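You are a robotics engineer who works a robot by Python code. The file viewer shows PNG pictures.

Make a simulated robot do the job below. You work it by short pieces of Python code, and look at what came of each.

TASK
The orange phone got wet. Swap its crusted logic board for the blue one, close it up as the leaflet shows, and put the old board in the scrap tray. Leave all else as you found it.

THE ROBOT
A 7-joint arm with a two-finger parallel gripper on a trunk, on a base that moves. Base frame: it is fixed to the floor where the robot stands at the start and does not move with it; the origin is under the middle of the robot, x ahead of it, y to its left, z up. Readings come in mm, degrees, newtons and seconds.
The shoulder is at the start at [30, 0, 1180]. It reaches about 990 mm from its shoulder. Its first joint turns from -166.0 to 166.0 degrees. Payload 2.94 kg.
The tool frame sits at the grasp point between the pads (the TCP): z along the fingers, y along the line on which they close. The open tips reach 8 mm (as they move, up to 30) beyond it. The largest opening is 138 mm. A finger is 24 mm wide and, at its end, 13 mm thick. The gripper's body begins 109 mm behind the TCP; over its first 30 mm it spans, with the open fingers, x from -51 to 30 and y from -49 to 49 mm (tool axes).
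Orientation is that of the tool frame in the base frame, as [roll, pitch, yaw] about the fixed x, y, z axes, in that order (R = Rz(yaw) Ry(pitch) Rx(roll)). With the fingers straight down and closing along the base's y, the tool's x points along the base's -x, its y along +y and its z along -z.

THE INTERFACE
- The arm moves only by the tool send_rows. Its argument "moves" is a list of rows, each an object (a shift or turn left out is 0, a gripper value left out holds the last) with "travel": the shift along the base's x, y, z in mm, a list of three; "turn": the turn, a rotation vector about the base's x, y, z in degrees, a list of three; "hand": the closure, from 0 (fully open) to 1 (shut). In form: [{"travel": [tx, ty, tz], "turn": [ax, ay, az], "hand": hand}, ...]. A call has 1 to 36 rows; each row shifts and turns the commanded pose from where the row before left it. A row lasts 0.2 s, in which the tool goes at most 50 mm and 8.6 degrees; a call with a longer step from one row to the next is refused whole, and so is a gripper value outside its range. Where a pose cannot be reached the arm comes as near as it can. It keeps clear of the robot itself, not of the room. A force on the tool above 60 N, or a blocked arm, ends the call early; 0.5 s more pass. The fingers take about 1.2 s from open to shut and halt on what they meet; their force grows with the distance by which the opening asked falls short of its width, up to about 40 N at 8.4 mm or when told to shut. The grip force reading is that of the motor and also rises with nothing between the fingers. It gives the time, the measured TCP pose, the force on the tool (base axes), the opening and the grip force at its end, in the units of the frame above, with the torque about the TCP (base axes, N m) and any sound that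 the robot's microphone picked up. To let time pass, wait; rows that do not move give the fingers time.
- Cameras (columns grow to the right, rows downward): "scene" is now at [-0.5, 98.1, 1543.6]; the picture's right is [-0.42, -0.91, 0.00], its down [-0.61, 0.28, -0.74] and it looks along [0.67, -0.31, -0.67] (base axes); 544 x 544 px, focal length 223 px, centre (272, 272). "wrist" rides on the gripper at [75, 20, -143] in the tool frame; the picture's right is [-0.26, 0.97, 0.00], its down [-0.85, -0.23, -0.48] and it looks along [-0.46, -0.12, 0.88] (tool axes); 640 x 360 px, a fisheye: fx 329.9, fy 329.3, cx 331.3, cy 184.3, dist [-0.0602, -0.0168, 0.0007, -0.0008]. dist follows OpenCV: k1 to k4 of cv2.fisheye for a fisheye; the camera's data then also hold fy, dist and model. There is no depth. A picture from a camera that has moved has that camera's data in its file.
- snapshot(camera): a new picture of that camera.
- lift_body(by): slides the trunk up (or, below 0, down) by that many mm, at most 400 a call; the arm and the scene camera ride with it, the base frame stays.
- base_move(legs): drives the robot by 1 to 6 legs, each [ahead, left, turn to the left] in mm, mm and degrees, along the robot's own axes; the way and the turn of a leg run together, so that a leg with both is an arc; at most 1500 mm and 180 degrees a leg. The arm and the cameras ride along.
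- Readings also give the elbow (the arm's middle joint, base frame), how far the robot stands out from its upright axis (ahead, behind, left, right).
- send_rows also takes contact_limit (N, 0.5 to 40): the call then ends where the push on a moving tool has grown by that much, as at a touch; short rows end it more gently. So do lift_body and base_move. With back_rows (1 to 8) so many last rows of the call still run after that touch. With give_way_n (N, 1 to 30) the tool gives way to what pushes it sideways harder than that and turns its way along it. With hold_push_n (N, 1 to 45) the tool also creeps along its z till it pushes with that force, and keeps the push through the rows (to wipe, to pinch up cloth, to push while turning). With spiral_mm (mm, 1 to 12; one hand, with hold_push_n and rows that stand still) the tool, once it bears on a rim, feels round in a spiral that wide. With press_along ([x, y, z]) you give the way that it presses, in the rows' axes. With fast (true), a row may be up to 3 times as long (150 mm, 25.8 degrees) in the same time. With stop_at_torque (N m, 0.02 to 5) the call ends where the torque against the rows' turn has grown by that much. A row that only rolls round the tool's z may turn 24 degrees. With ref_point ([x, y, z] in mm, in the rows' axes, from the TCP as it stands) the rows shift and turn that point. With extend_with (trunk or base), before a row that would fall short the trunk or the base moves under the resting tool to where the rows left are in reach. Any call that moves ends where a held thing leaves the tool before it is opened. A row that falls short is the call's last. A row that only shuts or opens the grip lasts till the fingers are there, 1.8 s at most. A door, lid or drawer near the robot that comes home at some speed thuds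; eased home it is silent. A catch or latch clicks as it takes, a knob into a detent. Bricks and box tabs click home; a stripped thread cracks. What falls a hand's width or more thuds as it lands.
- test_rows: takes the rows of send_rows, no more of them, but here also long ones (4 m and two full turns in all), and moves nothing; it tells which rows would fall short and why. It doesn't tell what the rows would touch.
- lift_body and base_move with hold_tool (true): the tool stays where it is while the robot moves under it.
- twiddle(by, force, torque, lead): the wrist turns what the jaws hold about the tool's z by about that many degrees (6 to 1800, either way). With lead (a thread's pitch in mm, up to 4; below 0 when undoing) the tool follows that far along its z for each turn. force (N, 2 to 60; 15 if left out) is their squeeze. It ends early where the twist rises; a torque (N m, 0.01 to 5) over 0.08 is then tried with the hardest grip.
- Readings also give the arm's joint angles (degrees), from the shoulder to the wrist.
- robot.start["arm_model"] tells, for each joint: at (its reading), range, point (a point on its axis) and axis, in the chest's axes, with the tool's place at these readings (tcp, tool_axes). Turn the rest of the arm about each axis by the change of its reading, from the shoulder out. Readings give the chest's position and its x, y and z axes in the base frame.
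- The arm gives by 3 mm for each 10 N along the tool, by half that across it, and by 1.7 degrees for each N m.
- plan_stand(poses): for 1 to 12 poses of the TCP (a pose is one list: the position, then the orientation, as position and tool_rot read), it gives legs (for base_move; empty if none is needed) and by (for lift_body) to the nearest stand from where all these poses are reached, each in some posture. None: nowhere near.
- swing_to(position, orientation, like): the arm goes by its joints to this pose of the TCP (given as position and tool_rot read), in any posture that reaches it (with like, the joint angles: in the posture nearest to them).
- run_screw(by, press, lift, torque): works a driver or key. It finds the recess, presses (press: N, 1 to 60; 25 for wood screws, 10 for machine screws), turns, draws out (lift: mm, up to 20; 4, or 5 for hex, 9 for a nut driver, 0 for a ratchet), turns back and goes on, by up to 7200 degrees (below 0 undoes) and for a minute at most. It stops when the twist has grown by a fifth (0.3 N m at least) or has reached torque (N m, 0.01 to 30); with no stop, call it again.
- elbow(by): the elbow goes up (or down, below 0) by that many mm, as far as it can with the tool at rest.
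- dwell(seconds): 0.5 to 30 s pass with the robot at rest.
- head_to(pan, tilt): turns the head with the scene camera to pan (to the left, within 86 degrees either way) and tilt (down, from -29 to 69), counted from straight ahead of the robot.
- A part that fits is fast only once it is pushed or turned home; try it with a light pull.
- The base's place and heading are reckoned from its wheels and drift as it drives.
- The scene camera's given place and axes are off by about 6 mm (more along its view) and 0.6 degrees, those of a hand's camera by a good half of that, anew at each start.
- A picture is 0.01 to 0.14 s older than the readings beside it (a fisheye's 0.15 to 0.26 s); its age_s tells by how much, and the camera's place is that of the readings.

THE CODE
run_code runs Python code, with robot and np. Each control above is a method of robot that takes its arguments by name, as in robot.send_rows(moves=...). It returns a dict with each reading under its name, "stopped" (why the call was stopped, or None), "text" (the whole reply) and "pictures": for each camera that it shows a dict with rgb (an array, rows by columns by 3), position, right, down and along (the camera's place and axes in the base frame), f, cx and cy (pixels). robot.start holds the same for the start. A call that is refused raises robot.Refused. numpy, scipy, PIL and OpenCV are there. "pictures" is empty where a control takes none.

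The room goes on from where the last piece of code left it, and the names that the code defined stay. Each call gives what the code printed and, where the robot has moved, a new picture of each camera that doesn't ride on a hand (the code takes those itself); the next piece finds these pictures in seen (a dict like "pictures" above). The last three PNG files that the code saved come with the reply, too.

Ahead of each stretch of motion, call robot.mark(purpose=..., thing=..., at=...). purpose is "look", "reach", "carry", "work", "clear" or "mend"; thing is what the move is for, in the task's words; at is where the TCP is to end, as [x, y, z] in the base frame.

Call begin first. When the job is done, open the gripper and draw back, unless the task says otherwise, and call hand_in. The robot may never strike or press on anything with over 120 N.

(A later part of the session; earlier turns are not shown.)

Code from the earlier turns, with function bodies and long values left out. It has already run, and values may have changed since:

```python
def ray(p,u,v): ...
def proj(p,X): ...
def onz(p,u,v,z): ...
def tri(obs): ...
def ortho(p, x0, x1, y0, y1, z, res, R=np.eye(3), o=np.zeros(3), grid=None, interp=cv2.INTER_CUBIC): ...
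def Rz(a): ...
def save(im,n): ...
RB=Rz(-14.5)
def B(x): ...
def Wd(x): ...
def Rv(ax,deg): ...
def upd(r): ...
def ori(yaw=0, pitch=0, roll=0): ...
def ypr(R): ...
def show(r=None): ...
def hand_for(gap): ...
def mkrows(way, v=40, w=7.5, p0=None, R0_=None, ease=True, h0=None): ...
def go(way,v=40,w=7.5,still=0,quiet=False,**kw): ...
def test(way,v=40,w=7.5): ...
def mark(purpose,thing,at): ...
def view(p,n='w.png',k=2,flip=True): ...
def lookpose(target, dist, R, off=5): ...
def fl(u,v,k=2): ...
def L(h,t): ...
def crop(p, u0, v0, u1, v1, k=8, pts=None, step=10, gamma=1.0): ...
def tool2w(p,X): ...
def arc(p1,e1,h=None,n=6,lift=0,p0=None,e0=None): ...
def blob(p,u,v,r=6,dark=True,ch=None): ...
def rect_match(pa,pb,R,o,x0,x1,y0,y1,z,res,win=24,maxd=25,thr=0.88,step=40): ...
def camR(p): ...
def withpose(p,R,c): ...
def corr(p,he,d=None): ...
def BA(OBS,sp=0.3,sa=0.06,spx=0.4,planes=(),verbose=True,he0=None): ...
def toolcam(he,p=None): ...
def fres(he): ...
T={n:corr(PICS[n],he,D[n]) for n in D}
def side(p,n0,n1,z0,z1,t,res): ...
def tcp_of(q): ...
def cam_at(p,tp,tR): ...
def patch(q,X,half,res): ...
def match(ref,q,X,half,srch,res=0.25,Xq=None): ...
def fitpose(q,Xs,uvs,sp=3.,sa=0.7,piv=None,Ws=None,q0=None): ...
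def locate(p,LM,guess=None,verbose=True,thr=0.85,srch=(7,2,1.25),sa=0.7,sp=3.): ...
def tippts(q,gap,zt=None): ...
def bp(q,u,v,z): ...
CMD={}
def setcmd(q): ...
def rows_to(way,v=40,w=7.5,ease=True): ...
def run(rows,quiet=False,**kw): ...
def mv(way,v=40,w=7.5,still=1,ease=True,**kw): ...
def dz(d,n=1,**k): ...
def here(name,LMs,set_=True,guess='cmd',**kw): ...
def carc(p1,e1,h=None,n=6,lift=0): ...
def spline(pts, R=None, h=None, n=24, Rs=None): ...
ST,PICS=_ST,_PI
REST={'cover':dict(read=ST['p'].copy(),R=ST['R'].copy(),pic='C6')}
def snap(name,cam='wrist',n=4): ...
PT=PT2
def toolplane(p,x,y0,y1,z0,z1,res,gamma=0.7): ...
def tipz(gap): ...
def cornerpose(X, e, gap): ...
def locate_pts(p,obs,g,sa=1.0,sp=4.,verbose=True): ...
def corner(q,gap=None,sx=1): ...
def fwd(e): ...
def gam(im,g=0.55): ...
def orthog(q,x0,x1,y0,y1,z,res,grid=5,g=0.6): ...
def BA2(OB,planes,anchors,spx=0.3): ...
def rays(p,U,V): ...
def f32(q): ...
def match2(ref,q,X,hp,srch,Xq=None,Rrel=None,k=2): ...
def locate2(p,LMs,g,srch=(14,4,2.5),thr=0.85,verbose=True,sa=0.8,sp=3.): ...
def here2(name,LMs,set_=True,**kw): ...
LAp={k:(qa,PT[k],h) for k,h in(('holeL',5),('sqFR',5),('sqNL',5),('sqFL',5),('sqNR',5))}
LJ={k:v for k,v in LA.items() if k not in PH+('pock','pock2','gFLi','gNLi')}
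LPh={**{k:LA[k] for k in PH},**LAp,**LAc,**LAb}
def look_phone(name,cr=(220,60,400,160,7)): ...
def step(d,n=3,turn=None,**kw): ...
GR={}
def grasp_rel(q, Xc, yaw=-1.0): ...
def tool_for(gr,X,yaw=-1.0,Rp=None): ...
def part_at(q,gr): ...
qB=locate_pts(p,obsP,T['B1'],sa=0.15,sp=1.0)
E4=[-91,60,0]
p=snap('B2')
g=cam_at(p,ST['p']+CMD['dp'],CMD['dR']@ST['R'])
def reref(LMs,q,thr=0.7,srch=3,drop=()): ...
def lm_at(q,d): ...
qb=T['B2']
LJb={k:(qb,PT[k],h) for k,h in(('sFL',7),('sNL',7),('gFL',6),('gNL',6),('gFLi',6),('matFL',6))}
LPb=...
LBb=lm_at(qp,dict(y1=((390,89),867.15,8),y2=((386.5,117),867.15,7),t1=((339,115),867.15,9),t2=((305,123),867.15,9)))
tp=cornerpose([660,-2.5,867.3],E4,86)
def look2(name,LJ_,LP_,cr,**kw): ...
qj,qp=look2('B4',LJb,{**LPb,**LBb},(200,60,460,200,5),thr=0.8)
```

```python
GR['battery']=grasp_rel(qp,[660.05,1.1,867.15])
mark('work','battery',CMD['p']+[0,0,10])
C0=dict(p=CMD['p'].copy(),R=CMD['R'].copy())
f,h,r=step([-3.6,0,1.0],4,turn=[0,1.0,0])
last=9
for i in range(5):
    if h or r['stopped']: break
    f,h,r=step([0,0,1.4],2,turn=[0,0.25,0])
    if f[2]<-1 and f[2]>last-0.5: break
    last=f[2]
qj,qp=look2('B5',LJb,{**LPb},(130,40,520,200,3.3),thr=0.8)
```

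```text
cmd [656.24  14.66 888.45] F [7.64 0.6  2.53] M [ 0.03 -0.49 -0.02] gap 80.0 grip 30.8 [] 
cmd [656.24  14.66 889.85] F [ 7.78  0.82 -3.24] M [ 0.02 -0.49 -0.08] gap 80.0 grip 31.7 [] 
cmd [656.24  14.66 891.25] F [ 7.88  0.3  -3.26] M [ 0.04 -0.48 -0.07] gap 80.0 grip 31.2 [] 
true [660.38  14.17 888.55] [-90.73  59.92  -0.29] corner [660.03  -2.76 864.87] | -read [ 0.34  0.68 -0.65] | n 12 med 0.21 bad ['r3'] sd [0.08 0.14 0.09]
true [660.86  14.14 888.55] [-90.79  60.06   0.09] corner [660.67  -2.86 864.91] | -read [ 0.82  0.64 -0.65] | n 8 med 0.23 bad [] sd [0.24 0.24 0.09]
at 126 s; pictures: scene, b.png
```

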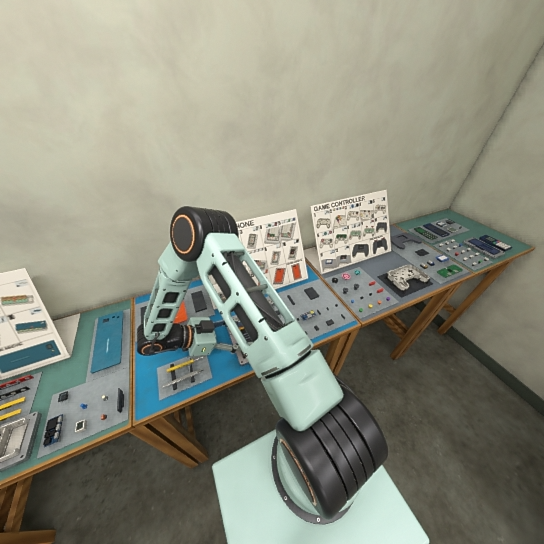

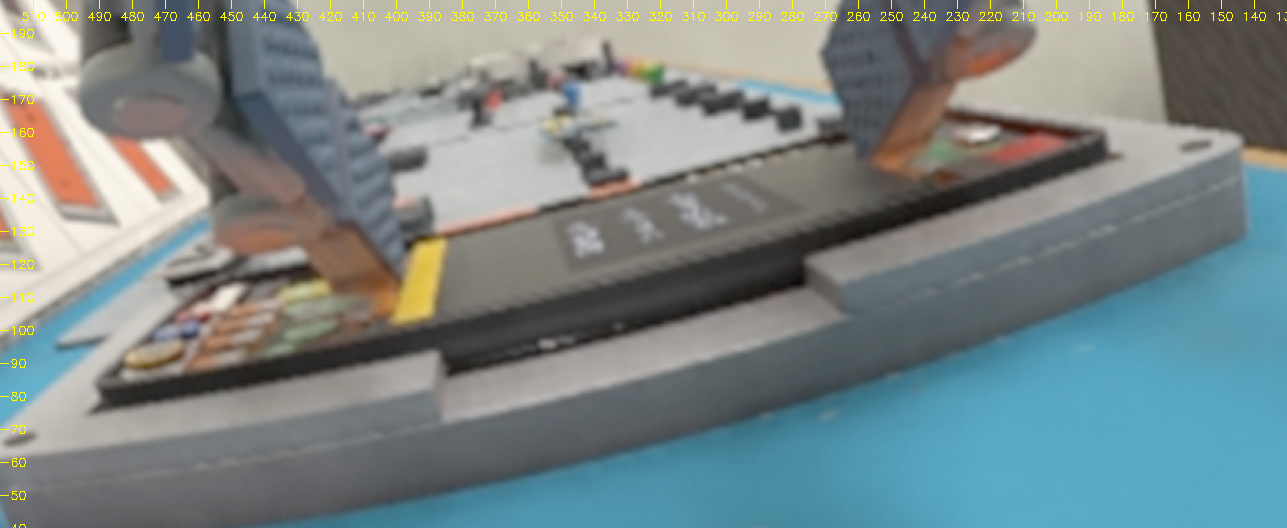

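```python
f,h,r=step([-1.5,0,1.2],2,turn=[0,0.3,0])
z0=ST['p'][2]
for i in range(3):
    if h or r['stopped'] or ST['p'][2]>z0+2: break
    f,h,r=step([0,0,1.2],2,turn=[0,0.2,0])
qj,qp=look2('B6',LJb,{**LPb},(130,40,520,200,3.3),thr=0.8)
```

```text
cmd [654.74  14.66 892.45] F [ 8.47  0.   -1.77] M [ 0.01 -0.23  0.1 ] gap 80.0 grip 30.9 ['heard: pop, pop'] 
true [659.14  14.21 890.57] [-89.06  59.76  -1.94] corner [658.52  -2.67 866.85] | -read [-0.35  0.55 -1.73] | n 12 med 0.15 bad [] sd [0.08 0.14 0.07]
true [659.61  14.11 890.51] [-88.97  59.88  -1.61] corner [659.17  -2.81 866.82] | -read [ 0.13  0.46 -1.79] | n 8 med 0.21 bad [] sd [0.25 0.25 0.08]
at 126 s; pictures: scene, b.png
```

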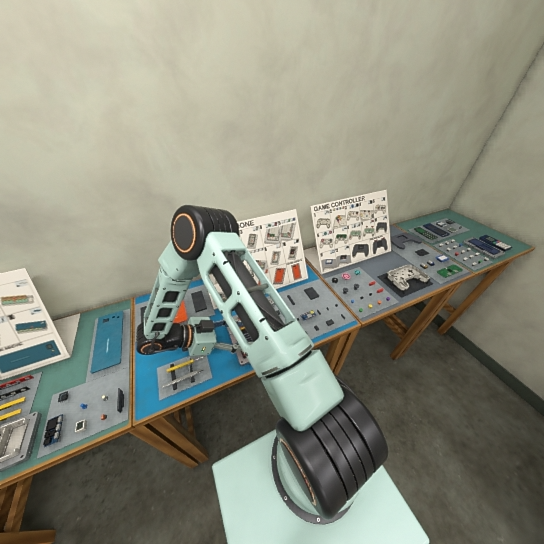

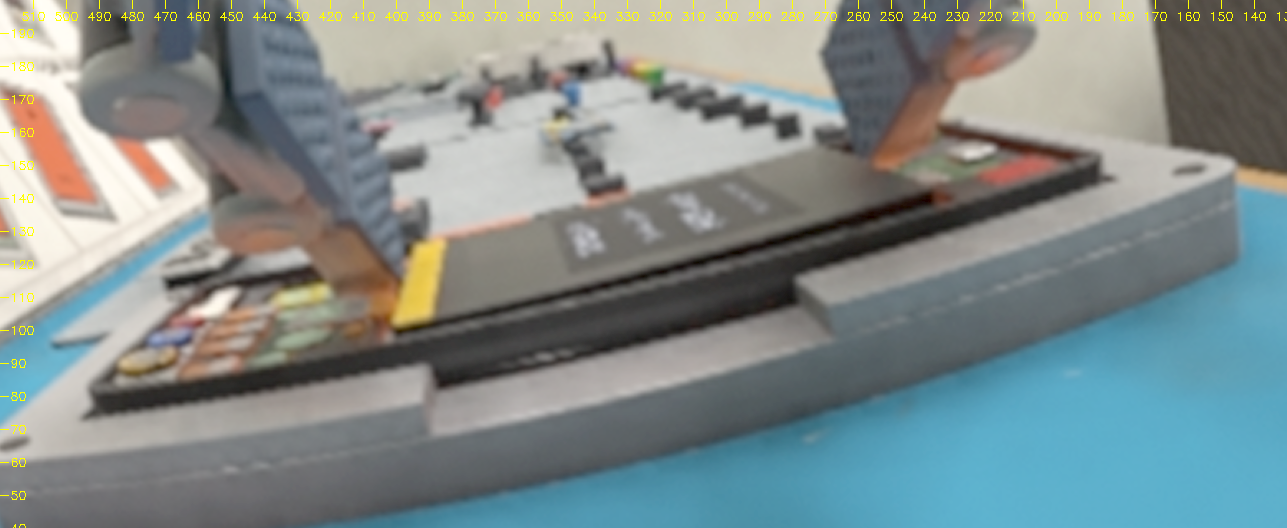

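```python
r=run(rows_to([([660.3,14.3,891.2],C0['R'])],v=1.5,w=0.6)+dz(9,4)+[{},{}],contact_limit=15)
qj,qp=look2('B7',LJb,{**LPb},(130,40,520,200,3.3),thr=0.8)
save(crop(PICS['B7'],330,50,500,150,7,gamma=0.6),'a.png')
```

```text
t 128.8 p [660.39  12.96 900.4 ] ypr [-90.6  59.7  -0.2] F [ 0.87 -0.19 -1.  ] M [ 0.    0.02 -0.04] gap 80.0 grip 30.6 stop None
    ['mean force: [0.21, -0.13, -0.79]', "joints allow a turn about the tool's z of: [210.0, -170.0]"]
    cmd [660.3  14.3 900.2] [-90.83  59.8   -0.35] est [660.1   13.69 900.15]
true [660.68  13.75 899.01] [-91.1   60.05  -0.13] corner [660.3   -3.24 875.37] | -read [ 0.29  0.79 -1.39] | n 11 med 0.14 bad [] sd [0.08 0.14 0.08]
true [661.18  13.75 898.94] [-91.13  60.41   0.08] corner [660.88  -3.39 875.4 ] | -read [ 0.79  0.79 -1.46] | n 7 med 0.03 bad [] sd [0.22 0.24 0.07]
at 129 s; pictures: scene, b.png, a.png
```

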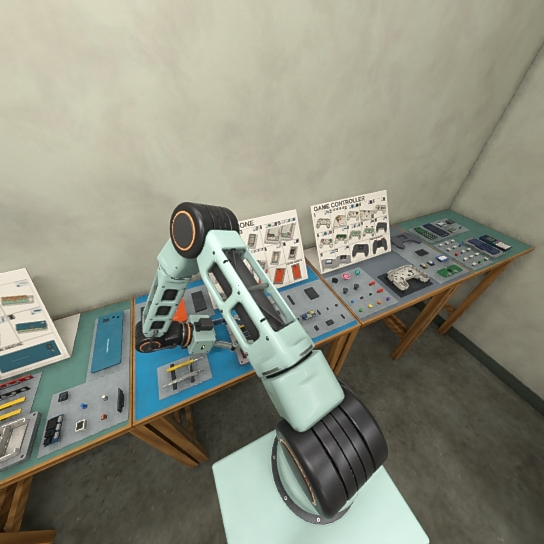

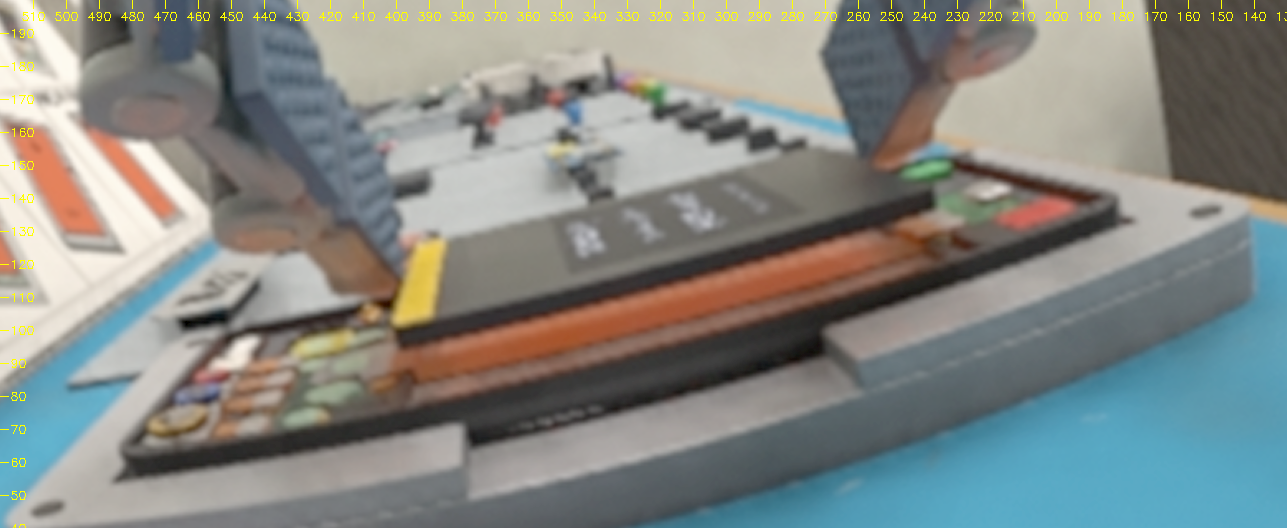

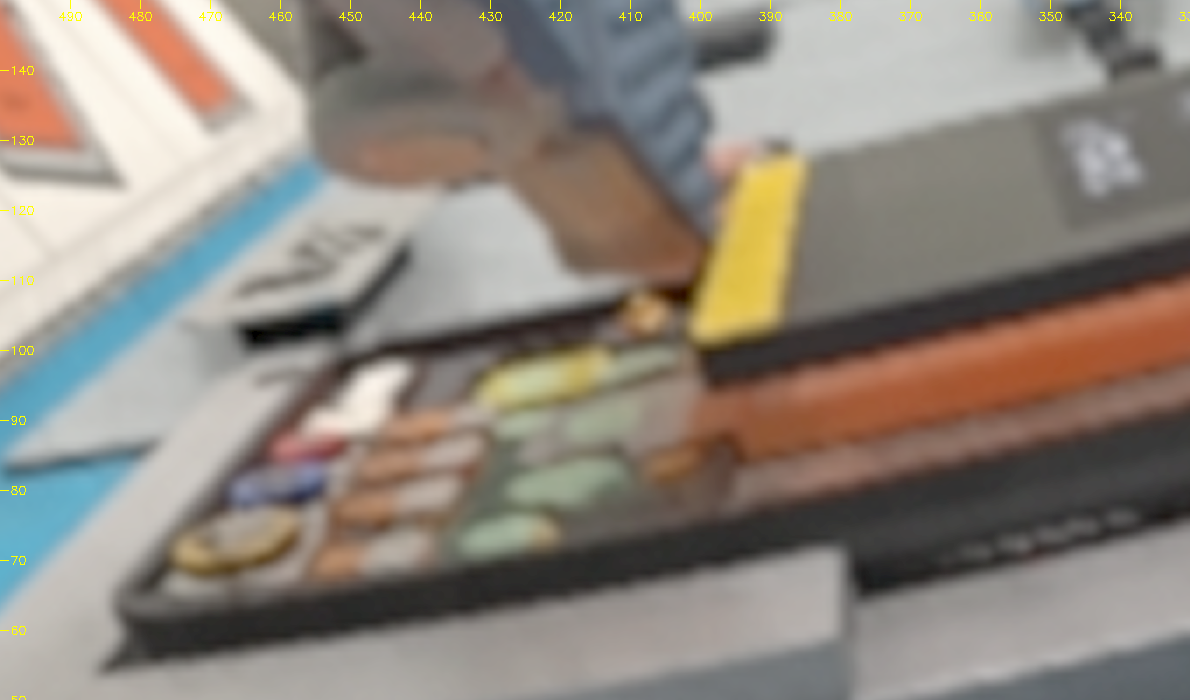

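```python
save(np.vstack([crop(PICS['B2'],370,65,470,125,10,gamma=0.6),crop(PICS['B7'],370,60,470,120,10,gamma=0.6)]),'a.png')
save(np.vstack([crop(PICS['B2'],195,112,295,162,10,gamma=0.6),crop(PICS['B7'],195,105,295,155,10,gamma=0.6)]),'b.png')
save(crop(PICS['B7'],215,70,425,150,6,gamma=0.6),'c.png')
```

```text
at 129 s; pictures: a.png, b.png, c.png
```

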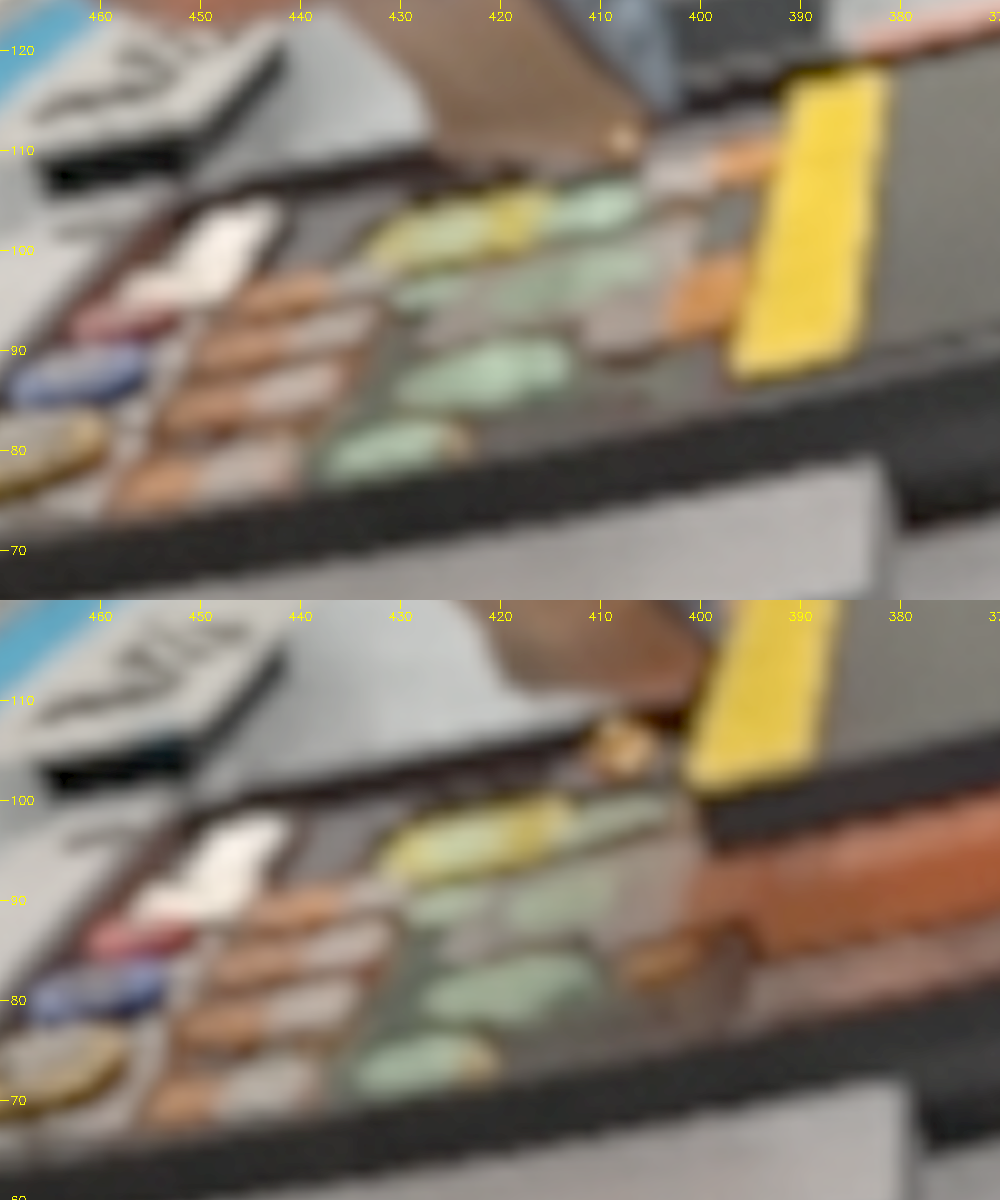

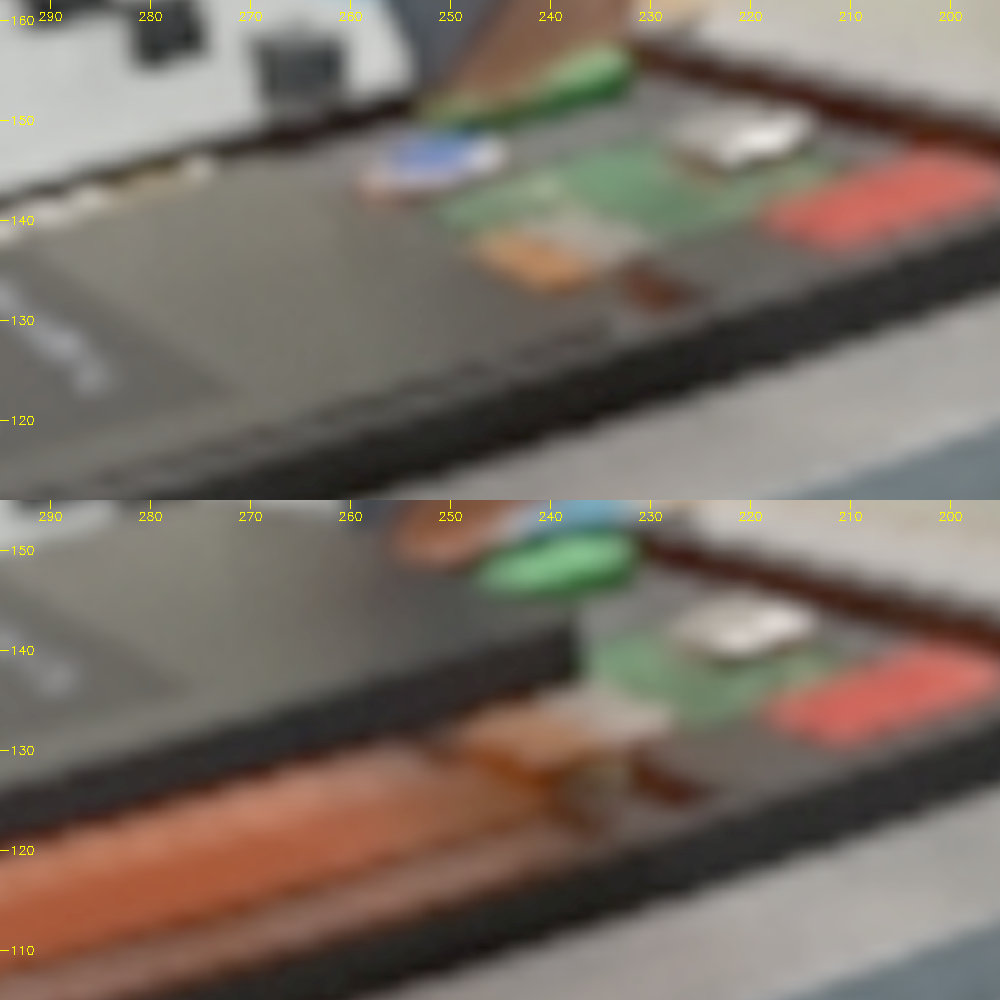

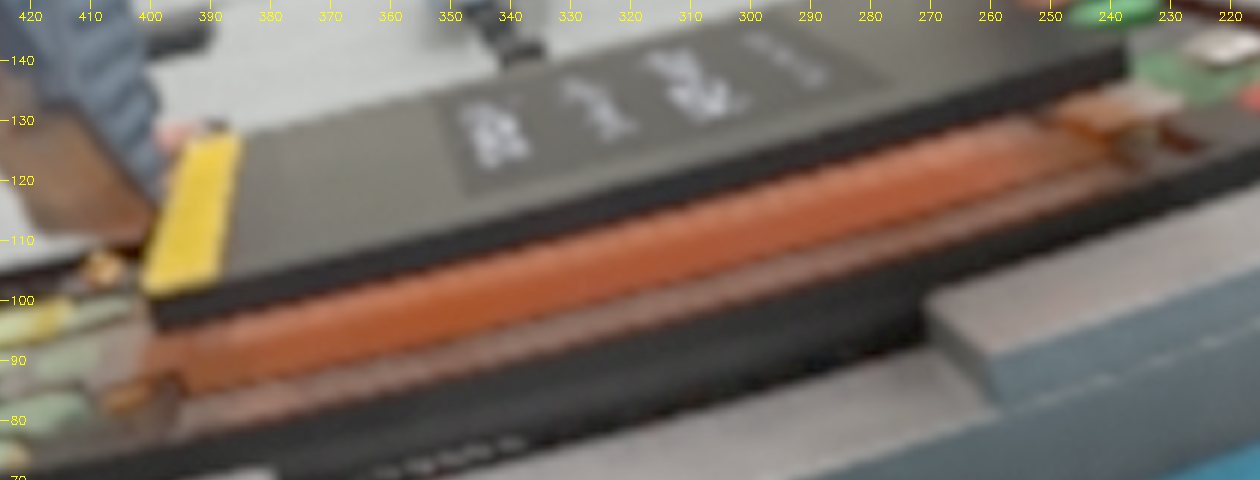

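```python
setcmd(qj)
a=ortho(T['S8'],690,790,-360,-200,858.8,0.3,RB,grid=10); b=ortho(T['B1'],690,790,-360,-200,858.8,0.3,RB,grid=10); c=ortho(T['W1'],690,790,-360,-200,858.8,0.3,RB,grid=10)
save(np.vstack([a,b,c]),'a.png')
RBat=np.array([738,-312,858.8])
tp,R=tool_for(GR['battery'],RBat+[0,0,10]); print(tp,ypr(R))
mark('carry','battery',tp-[0,0,6.5])
way=spline([CMD['p']+[0,0,20],tp+[0,0,32],tp],R=ypr(R))
rows=rows_to(way,v=35);print(robot.test_rows(moves=rows+dz(-8))['text'])
r=run(rows+[{},{}])
p=snap('B8');view(p)
g=cam_at(p,ST['p']+CMD['dp'],CMD['dR']@ST['R'])
```

```text
[ 738.93 -298.93  890.19] [-91.06  60.16   0.25]
every row is in reach
t 131.5 p [ 737.39 -297.96  889.2 ] ypr [-90.8  59.9   0.5] F [-1.67  0.08 -1.6 ] M [-0.   -0.02  0.01] gap 80.0 grip 30.4 stop None
    ['mean force: [-0.16, -0.56, -0.83]', "joints allow a turn about the tool's z of: [190.0, -150.0]"]
    cmd [ 738.93 -298.93  890.19] [-91.06  60.16   0.25] est [ 737.68 -297.17  887.81]
at 132 s; pictures: scene, a.png, w.png
```

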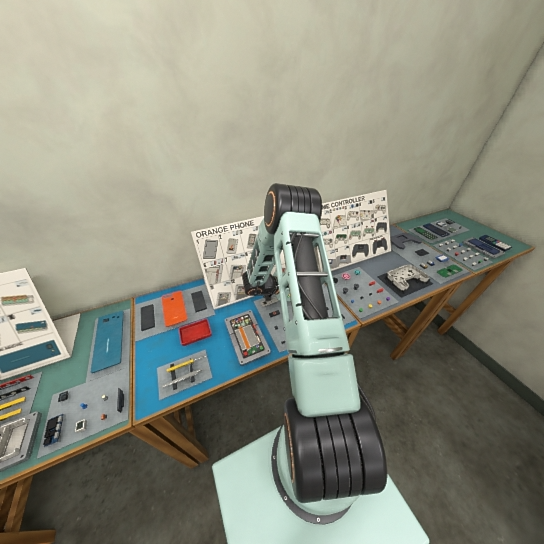

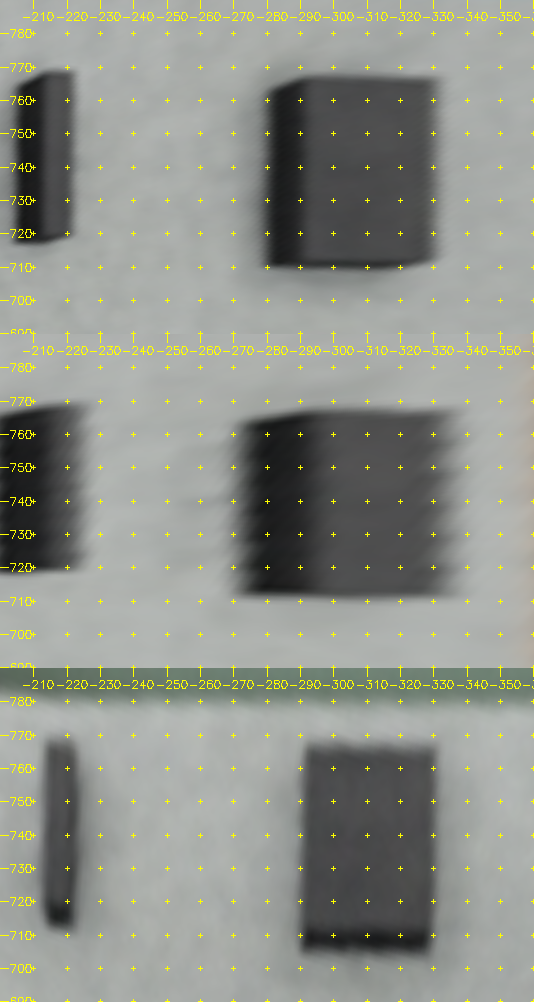

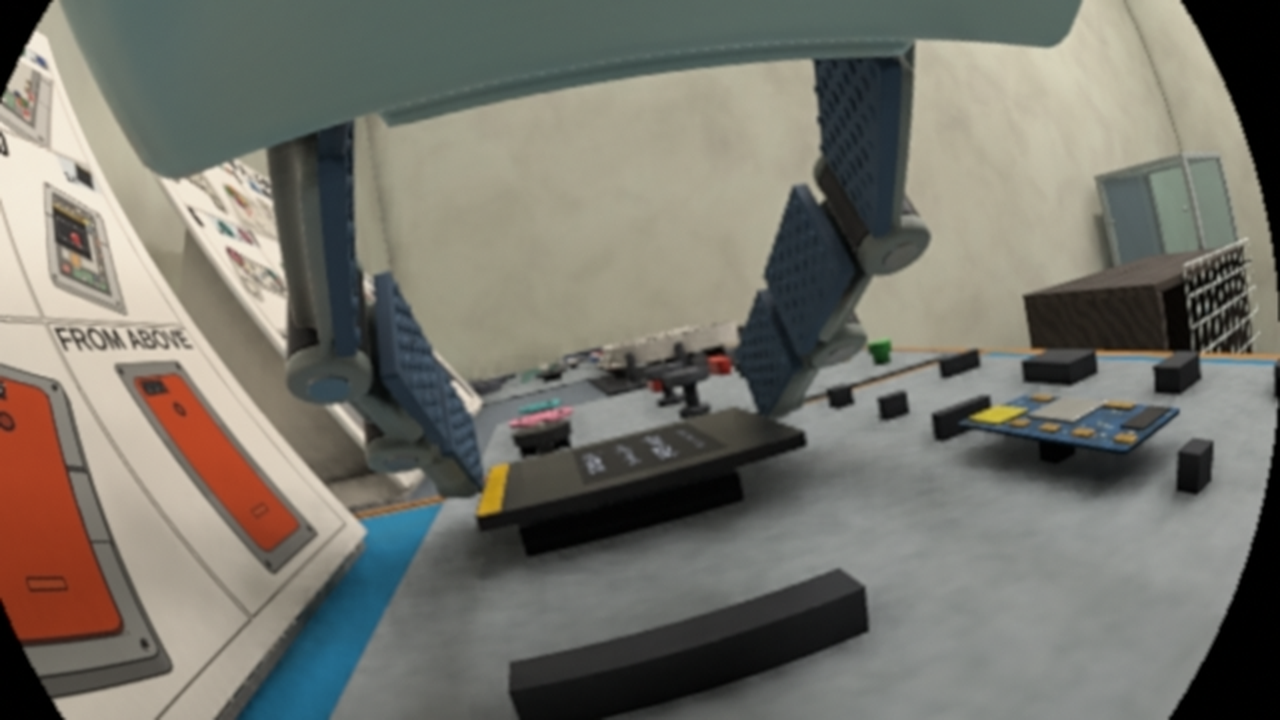

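```python
print(bp(g,*fl(525,555),850.8),bp(g,*fl(743,501),850.8),tcp_of(g)[0]+tcp_of(g)[1]@GR['battery']['p'])
r=run(dz(-2.4,2)+dz(-7,10),contact_limit=2.5)
r=run([{},{}],quiet=True)
p=snap('B9');save(crop(p,210,50,430,190,5,gamma=0.6),'b.png')
save(crop(PICS['B8'],30,100,180,190,8,gamma=0.7),'a.png')
```

```text
[ 769.89 -294.03  850.8 ] [ 714.72 -290.11  850.8 ] [ 736.82 -310.28  866.44]
t 133.7 p [ 738.58 -298.17  887.1 ] ypr [-90.7  59.9   0.3] F [-0.22  0.05  0.4 ] M [ 0.    0.03 -0.01] gap 80.0 grip 30.4 stop stopped in row 8: the force on the tool changed by as much as was asked; the commanded pose now lies on the row's line, as far along as the tool got
    ["joints allow a turn about the tool's z of: [190.0, -150.0]", "stopped in row 8: the force on the tool changed by as much as was asked; the commanded pose now lies on the row's line, as far along as the tool got"]
    cmd [ 738.88 -297.38  885.71] [-91.2   60.25   0.37] est [ 738.88 -297.38  885.71]
at 134 s; pictures: scene, b.png, a.png
```

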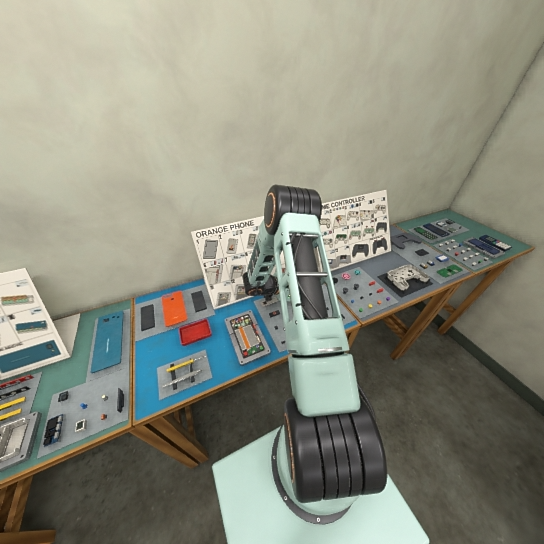

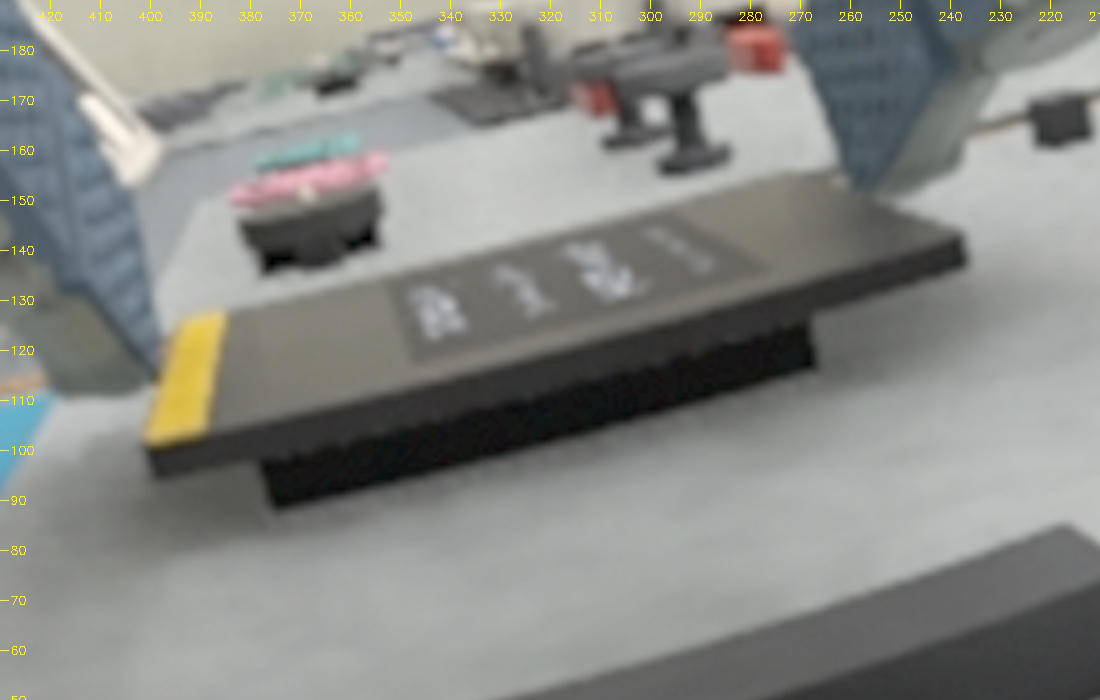

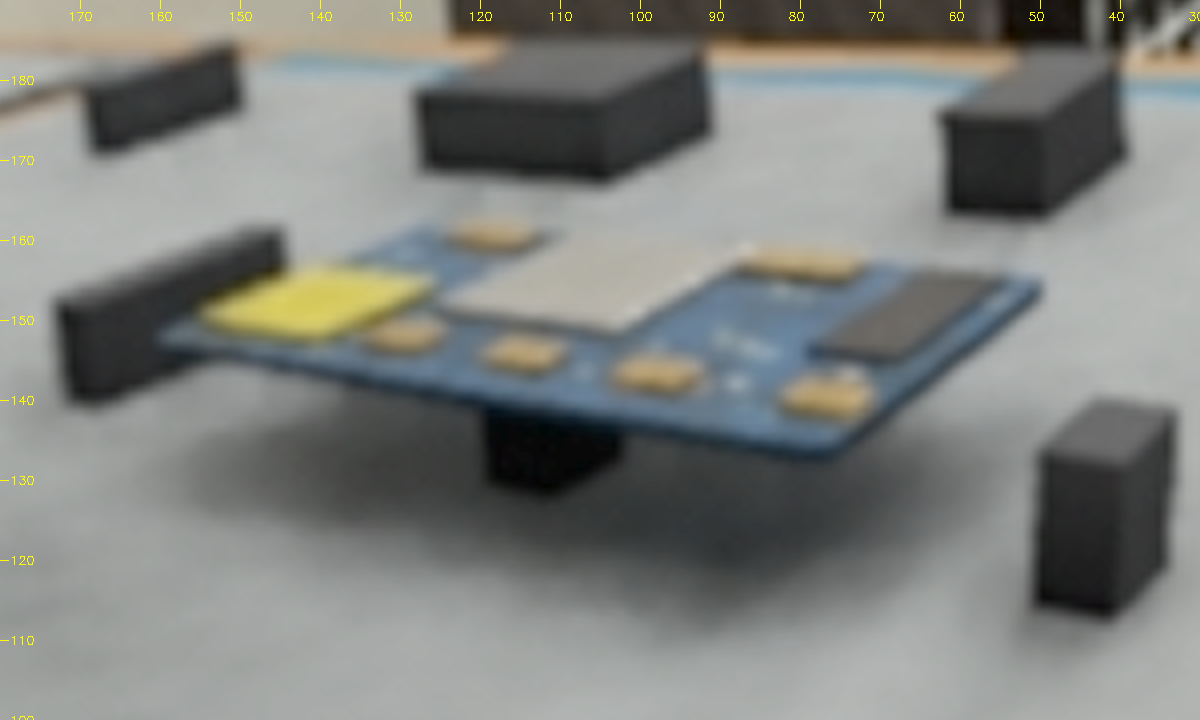

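```python
REST['battery']=dict(read=ST['p'].copy(),R=ST['R'].copy(),cmd=CMD['p'].copy(),cmdR=CMD['R'].copy(),pic='B9')
mark('clear','battery',CMD['p']+[0,0,12])
r=run([{'hand':hand_for(87)},{}]+dz(12,2)+[{},{}],quiet=True)
p=snap('B10');save(crop(p,210,30,430,170,4,gamma=0.6),'b.png');REST['battery']['hover']=dict(read=ST['p'].copy(),R=ST['R'].copy(),cmd=CMD['p'].copy())
mark('reach','flex cable',[680,-20,893])
way=spline([CMD['p']+[0,0,20],[680,-20,925],[680,-20,893]],R=[-91,25,0],h=0.0)
r=mv(way,v=35,w=5,still=2)
p=snap('F1',n=8);view(p)
g=cam_at(p,ST['p']+CMD['dp'],CMD['dR']@ST['R'])
qb1=T['B1'];qB=T['B1p']
LJ1=lm_at(qb1,dict(sFR=(qb1['obs']['sFR'],863.55,7),sNL=(qb1['obs']['sNL2'],863.55,8),gNL=((181.15,41.4),863.7,6),gFR=((348.4,151.6),863.7,6),gNR=((268.3,171),863.7,6),gFLi=(fl(671,667),863.7,6),gNLi=((197,65),863.7,6),scr=((132.6,32.3),849.3,7),r1=(fl(656,318),858.8,9),r2=(fl(628,273),858.8,7),r3=(fl(805,289),858.8,9),r4=(fl(760,247),858.8,7),pl=(fl(357,376),859.6,9),se=(fl(502,320),861.3,10)))
LP1=lm_at(qB,dict(yl=((415.3,33.6),868.7,11),bl=((417.2,55.8),868.5,9),rl=((418.3,73),868.5,7),wc=((418.3,86.7),867,8),ear=((420,105),865.8,10),pinL=((356.5,27.5),866,7),pinR=((376.7,125),866,6),yel=((390.6,104.3),864.5,11),red=((141.3,117),866.3,13),usb=((162.8,146.6),865.2,9),vib=((197.2,157.4),865.3,9),jack=((191,172.5),866,11),sim=((242,159.5),866,12),b1=(fl(618,432),866.7,14),b2=(fl(707,409),866.9,10),nl=((378.7,22.3),863,10)))
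qj=locate2(p,LJ1,g,thr=0.8);qp=locate2(p,LP1,qj,thr=0.8);T['F1']=qj;T['F1p']=qp
save(orthog(qp,585,760,-45,42,864.5,0.14,grid=10,g=0.75),'a.png')
```

```text
t 138.3 p [678.54 -20.87 892.2 ] ypr [-90.7  24.6   0.2] F [0.9  0.13 0.8 ] M [ 0.01 -0.05 -0.03] gap 137.9 grip 0.0 stop None
    ['mean force: [-0.23, -0.11, -0.44]', "joints allow a turn about the tool's z of: [230.0, -150.0]"]
    cmd [680. -20. 893.] [-91.  25.   0.] est [678.83 -20.08 890.81]
true [679.58 -20.87 892.34] [-90.79  25.19  -0.01] corner [679.68 -13.48 879.85] | -read [1.05 0.   0.14] | n 14 med 0.13 bad [] sd [0.11 0.1  0.15]
true [679.99 -20.03 892.93] [-90.72  24.97  -0.05] corner [680.07 -12.6  880.48] | -read [1.45 0.84 0.73] | n 15 med 0.13 bad [] sd [0.09 0.13 0.14]
at 138 s; pictures: scene, b.png, w.png, a.png
```

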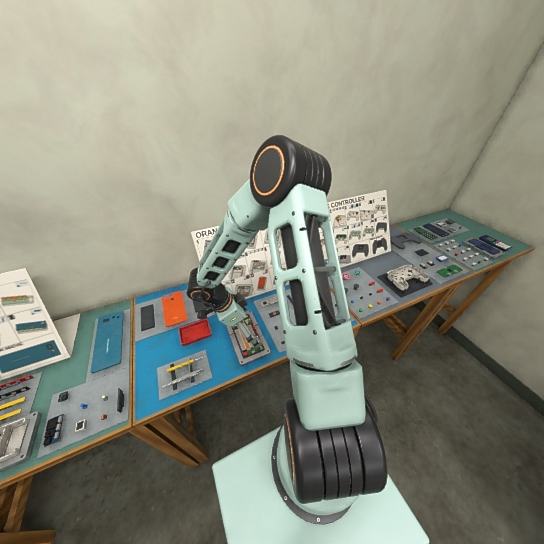

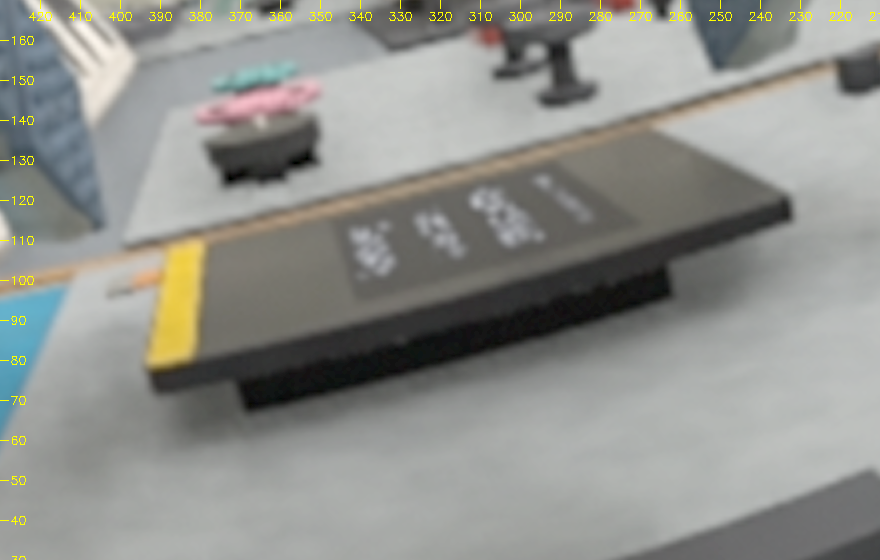

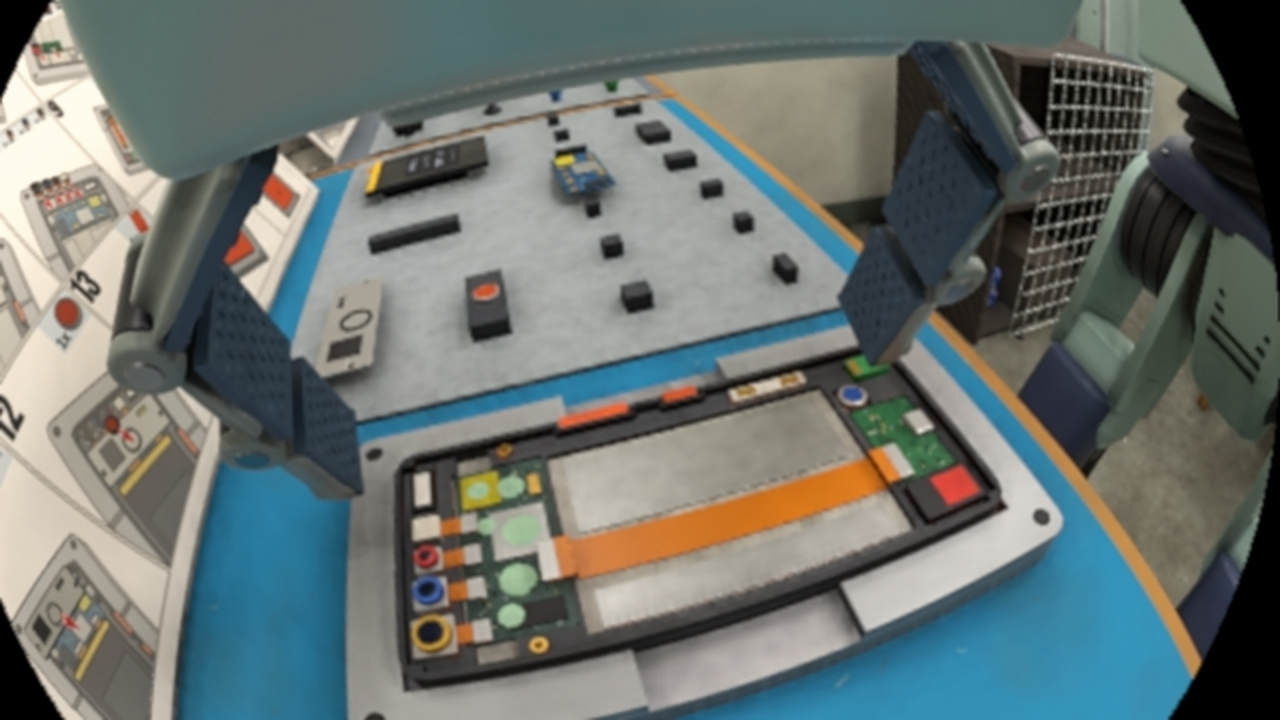

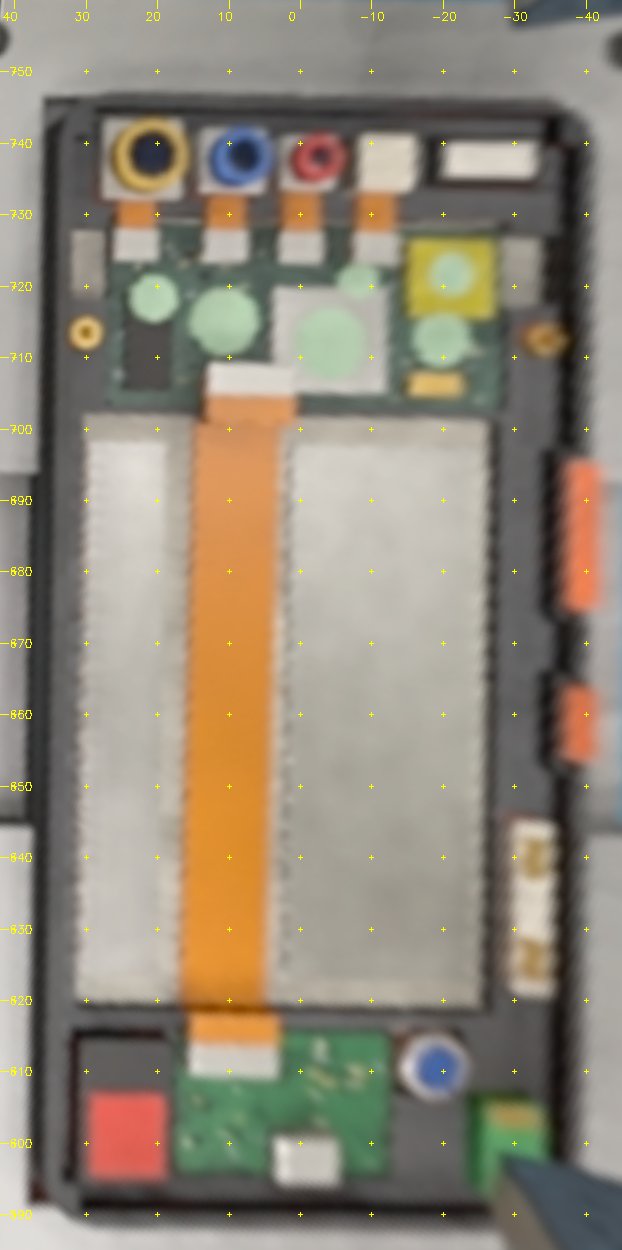

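```python
qf=T['F1p']
A=[orthog(q_,690,745,-38,36,865.3,0.11,grid=5,g=0.75) for q_ in (qB,qf)]
Bm=[orthog(q_,592,630,-38,36,865.3,0.11,grid=5,g=0.75) for q_ in (qB,qf)]
save(np.vstack([np.hstack(A),np.hstack(Bm)]),'a.png')
save(crop(PICS['F1'],325,10,445,135,9,gamma=0.7),'b.png')
```

```text
at 138 s; pictures: a.png, b.png
```

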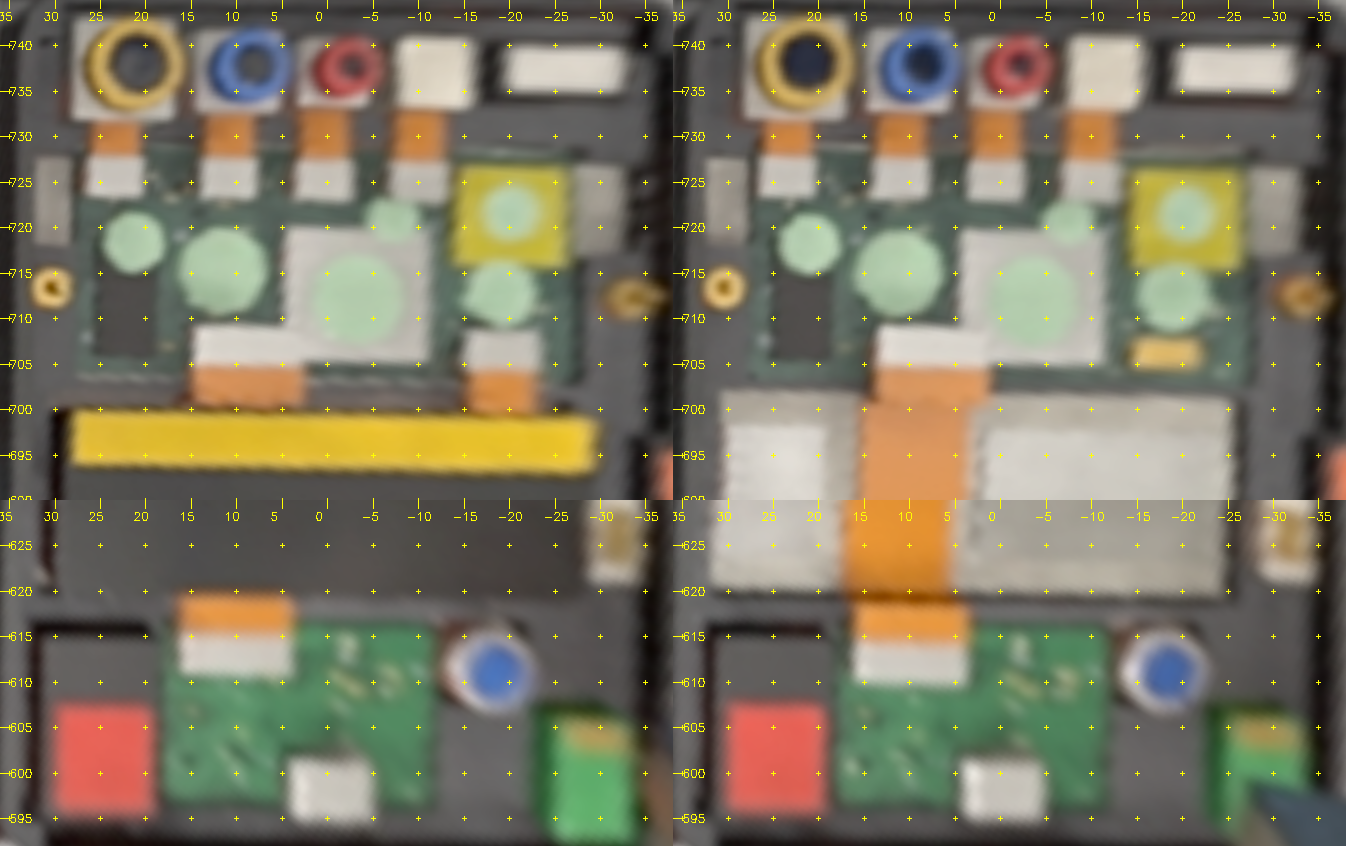

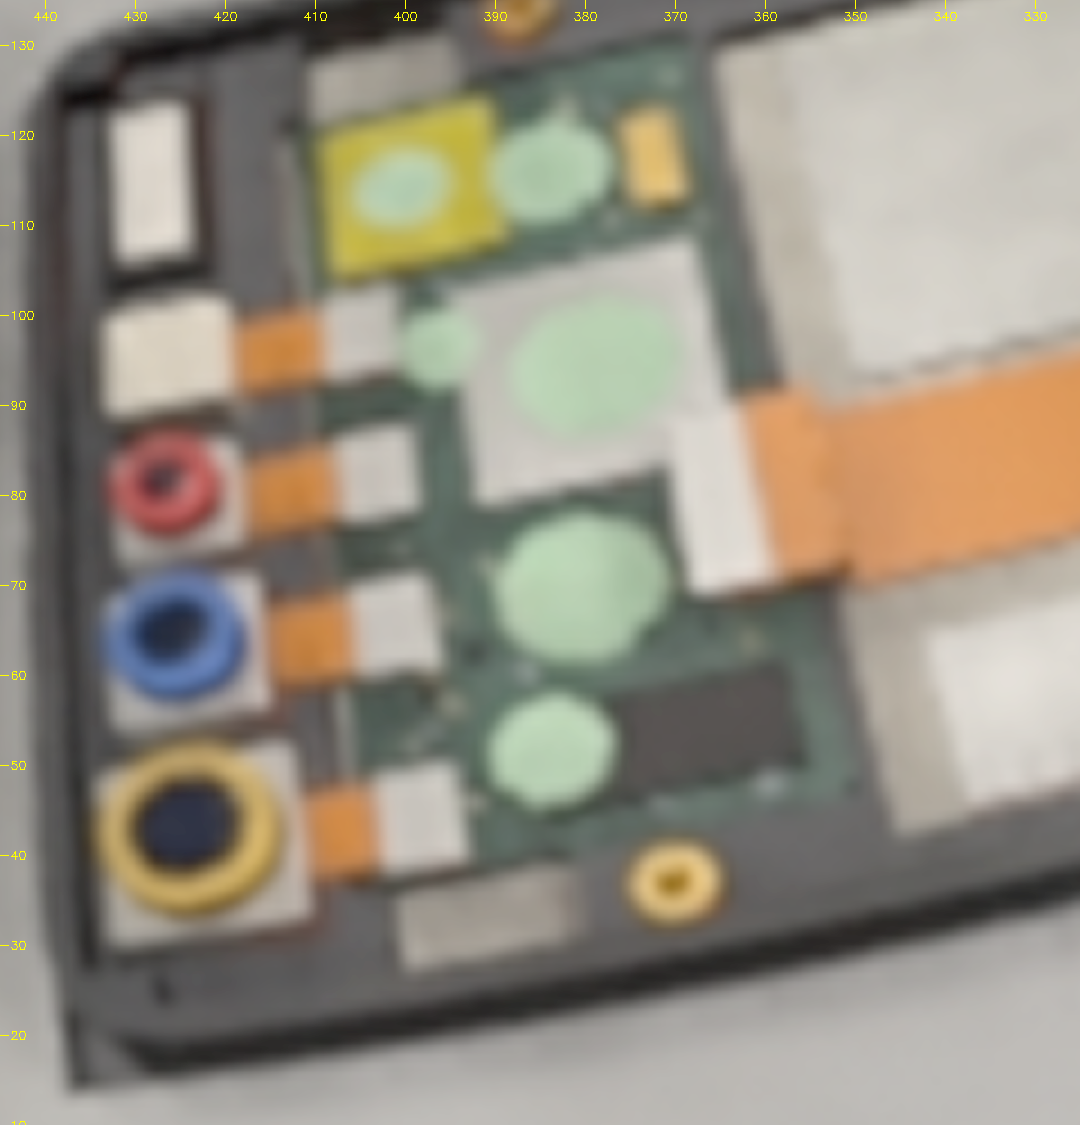

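```python
setcmd(T['F1'])
tp=cornerpose([659.6,7.3,871.5],E4,104)
mark('reach','flex cable',tp-[0,0,6.5])
r=mv(carc(tp+[0,0,4],E4,h=hand_for(104),n=8,lift=8)+[(tp,ori(*E4),None,2.5)],still=2)
qj,qp=look2('F2',LJb,LPb,(200,50,460,190,5),thr=0.8)
```

```text
t 140.4 p [659.08  18.82 893.2 ] ypr [-90.7  59.3   0.1] F [ 0.01 -1.65  0.6 ] M [ 0.02 -0.03  0.01] gap 103.9 grip 0.0 stop None
    ['mean force: [0.4, -0.28, 0.06]', "joints allow a turn about the tool's z of: [210.0, -170.0]"]
    cmd [659.82  19.68 892.5 ] [-91.  60.   0.] est [660.13  18.82 893.34]
true [659.34  18.66 893.3 ] [-91.13  59.47   0.11] corner [659.14   6.45 872.17] | -read [ 0.26 -0.16  0.1 ] | n 13 med 0.14 bad [] sd [0.08 0.15 0.07]
true [659.89  18.52 893.27] [-91.15  59.89   0.3 ] corner [659.75   6.16 872.23] | -read [ 0.81 -0.3   0.07] | n 8 med 0.09 bad [] sd [0.23 0.24 0.07]
at 140 s; pictures: scene, b.png
```

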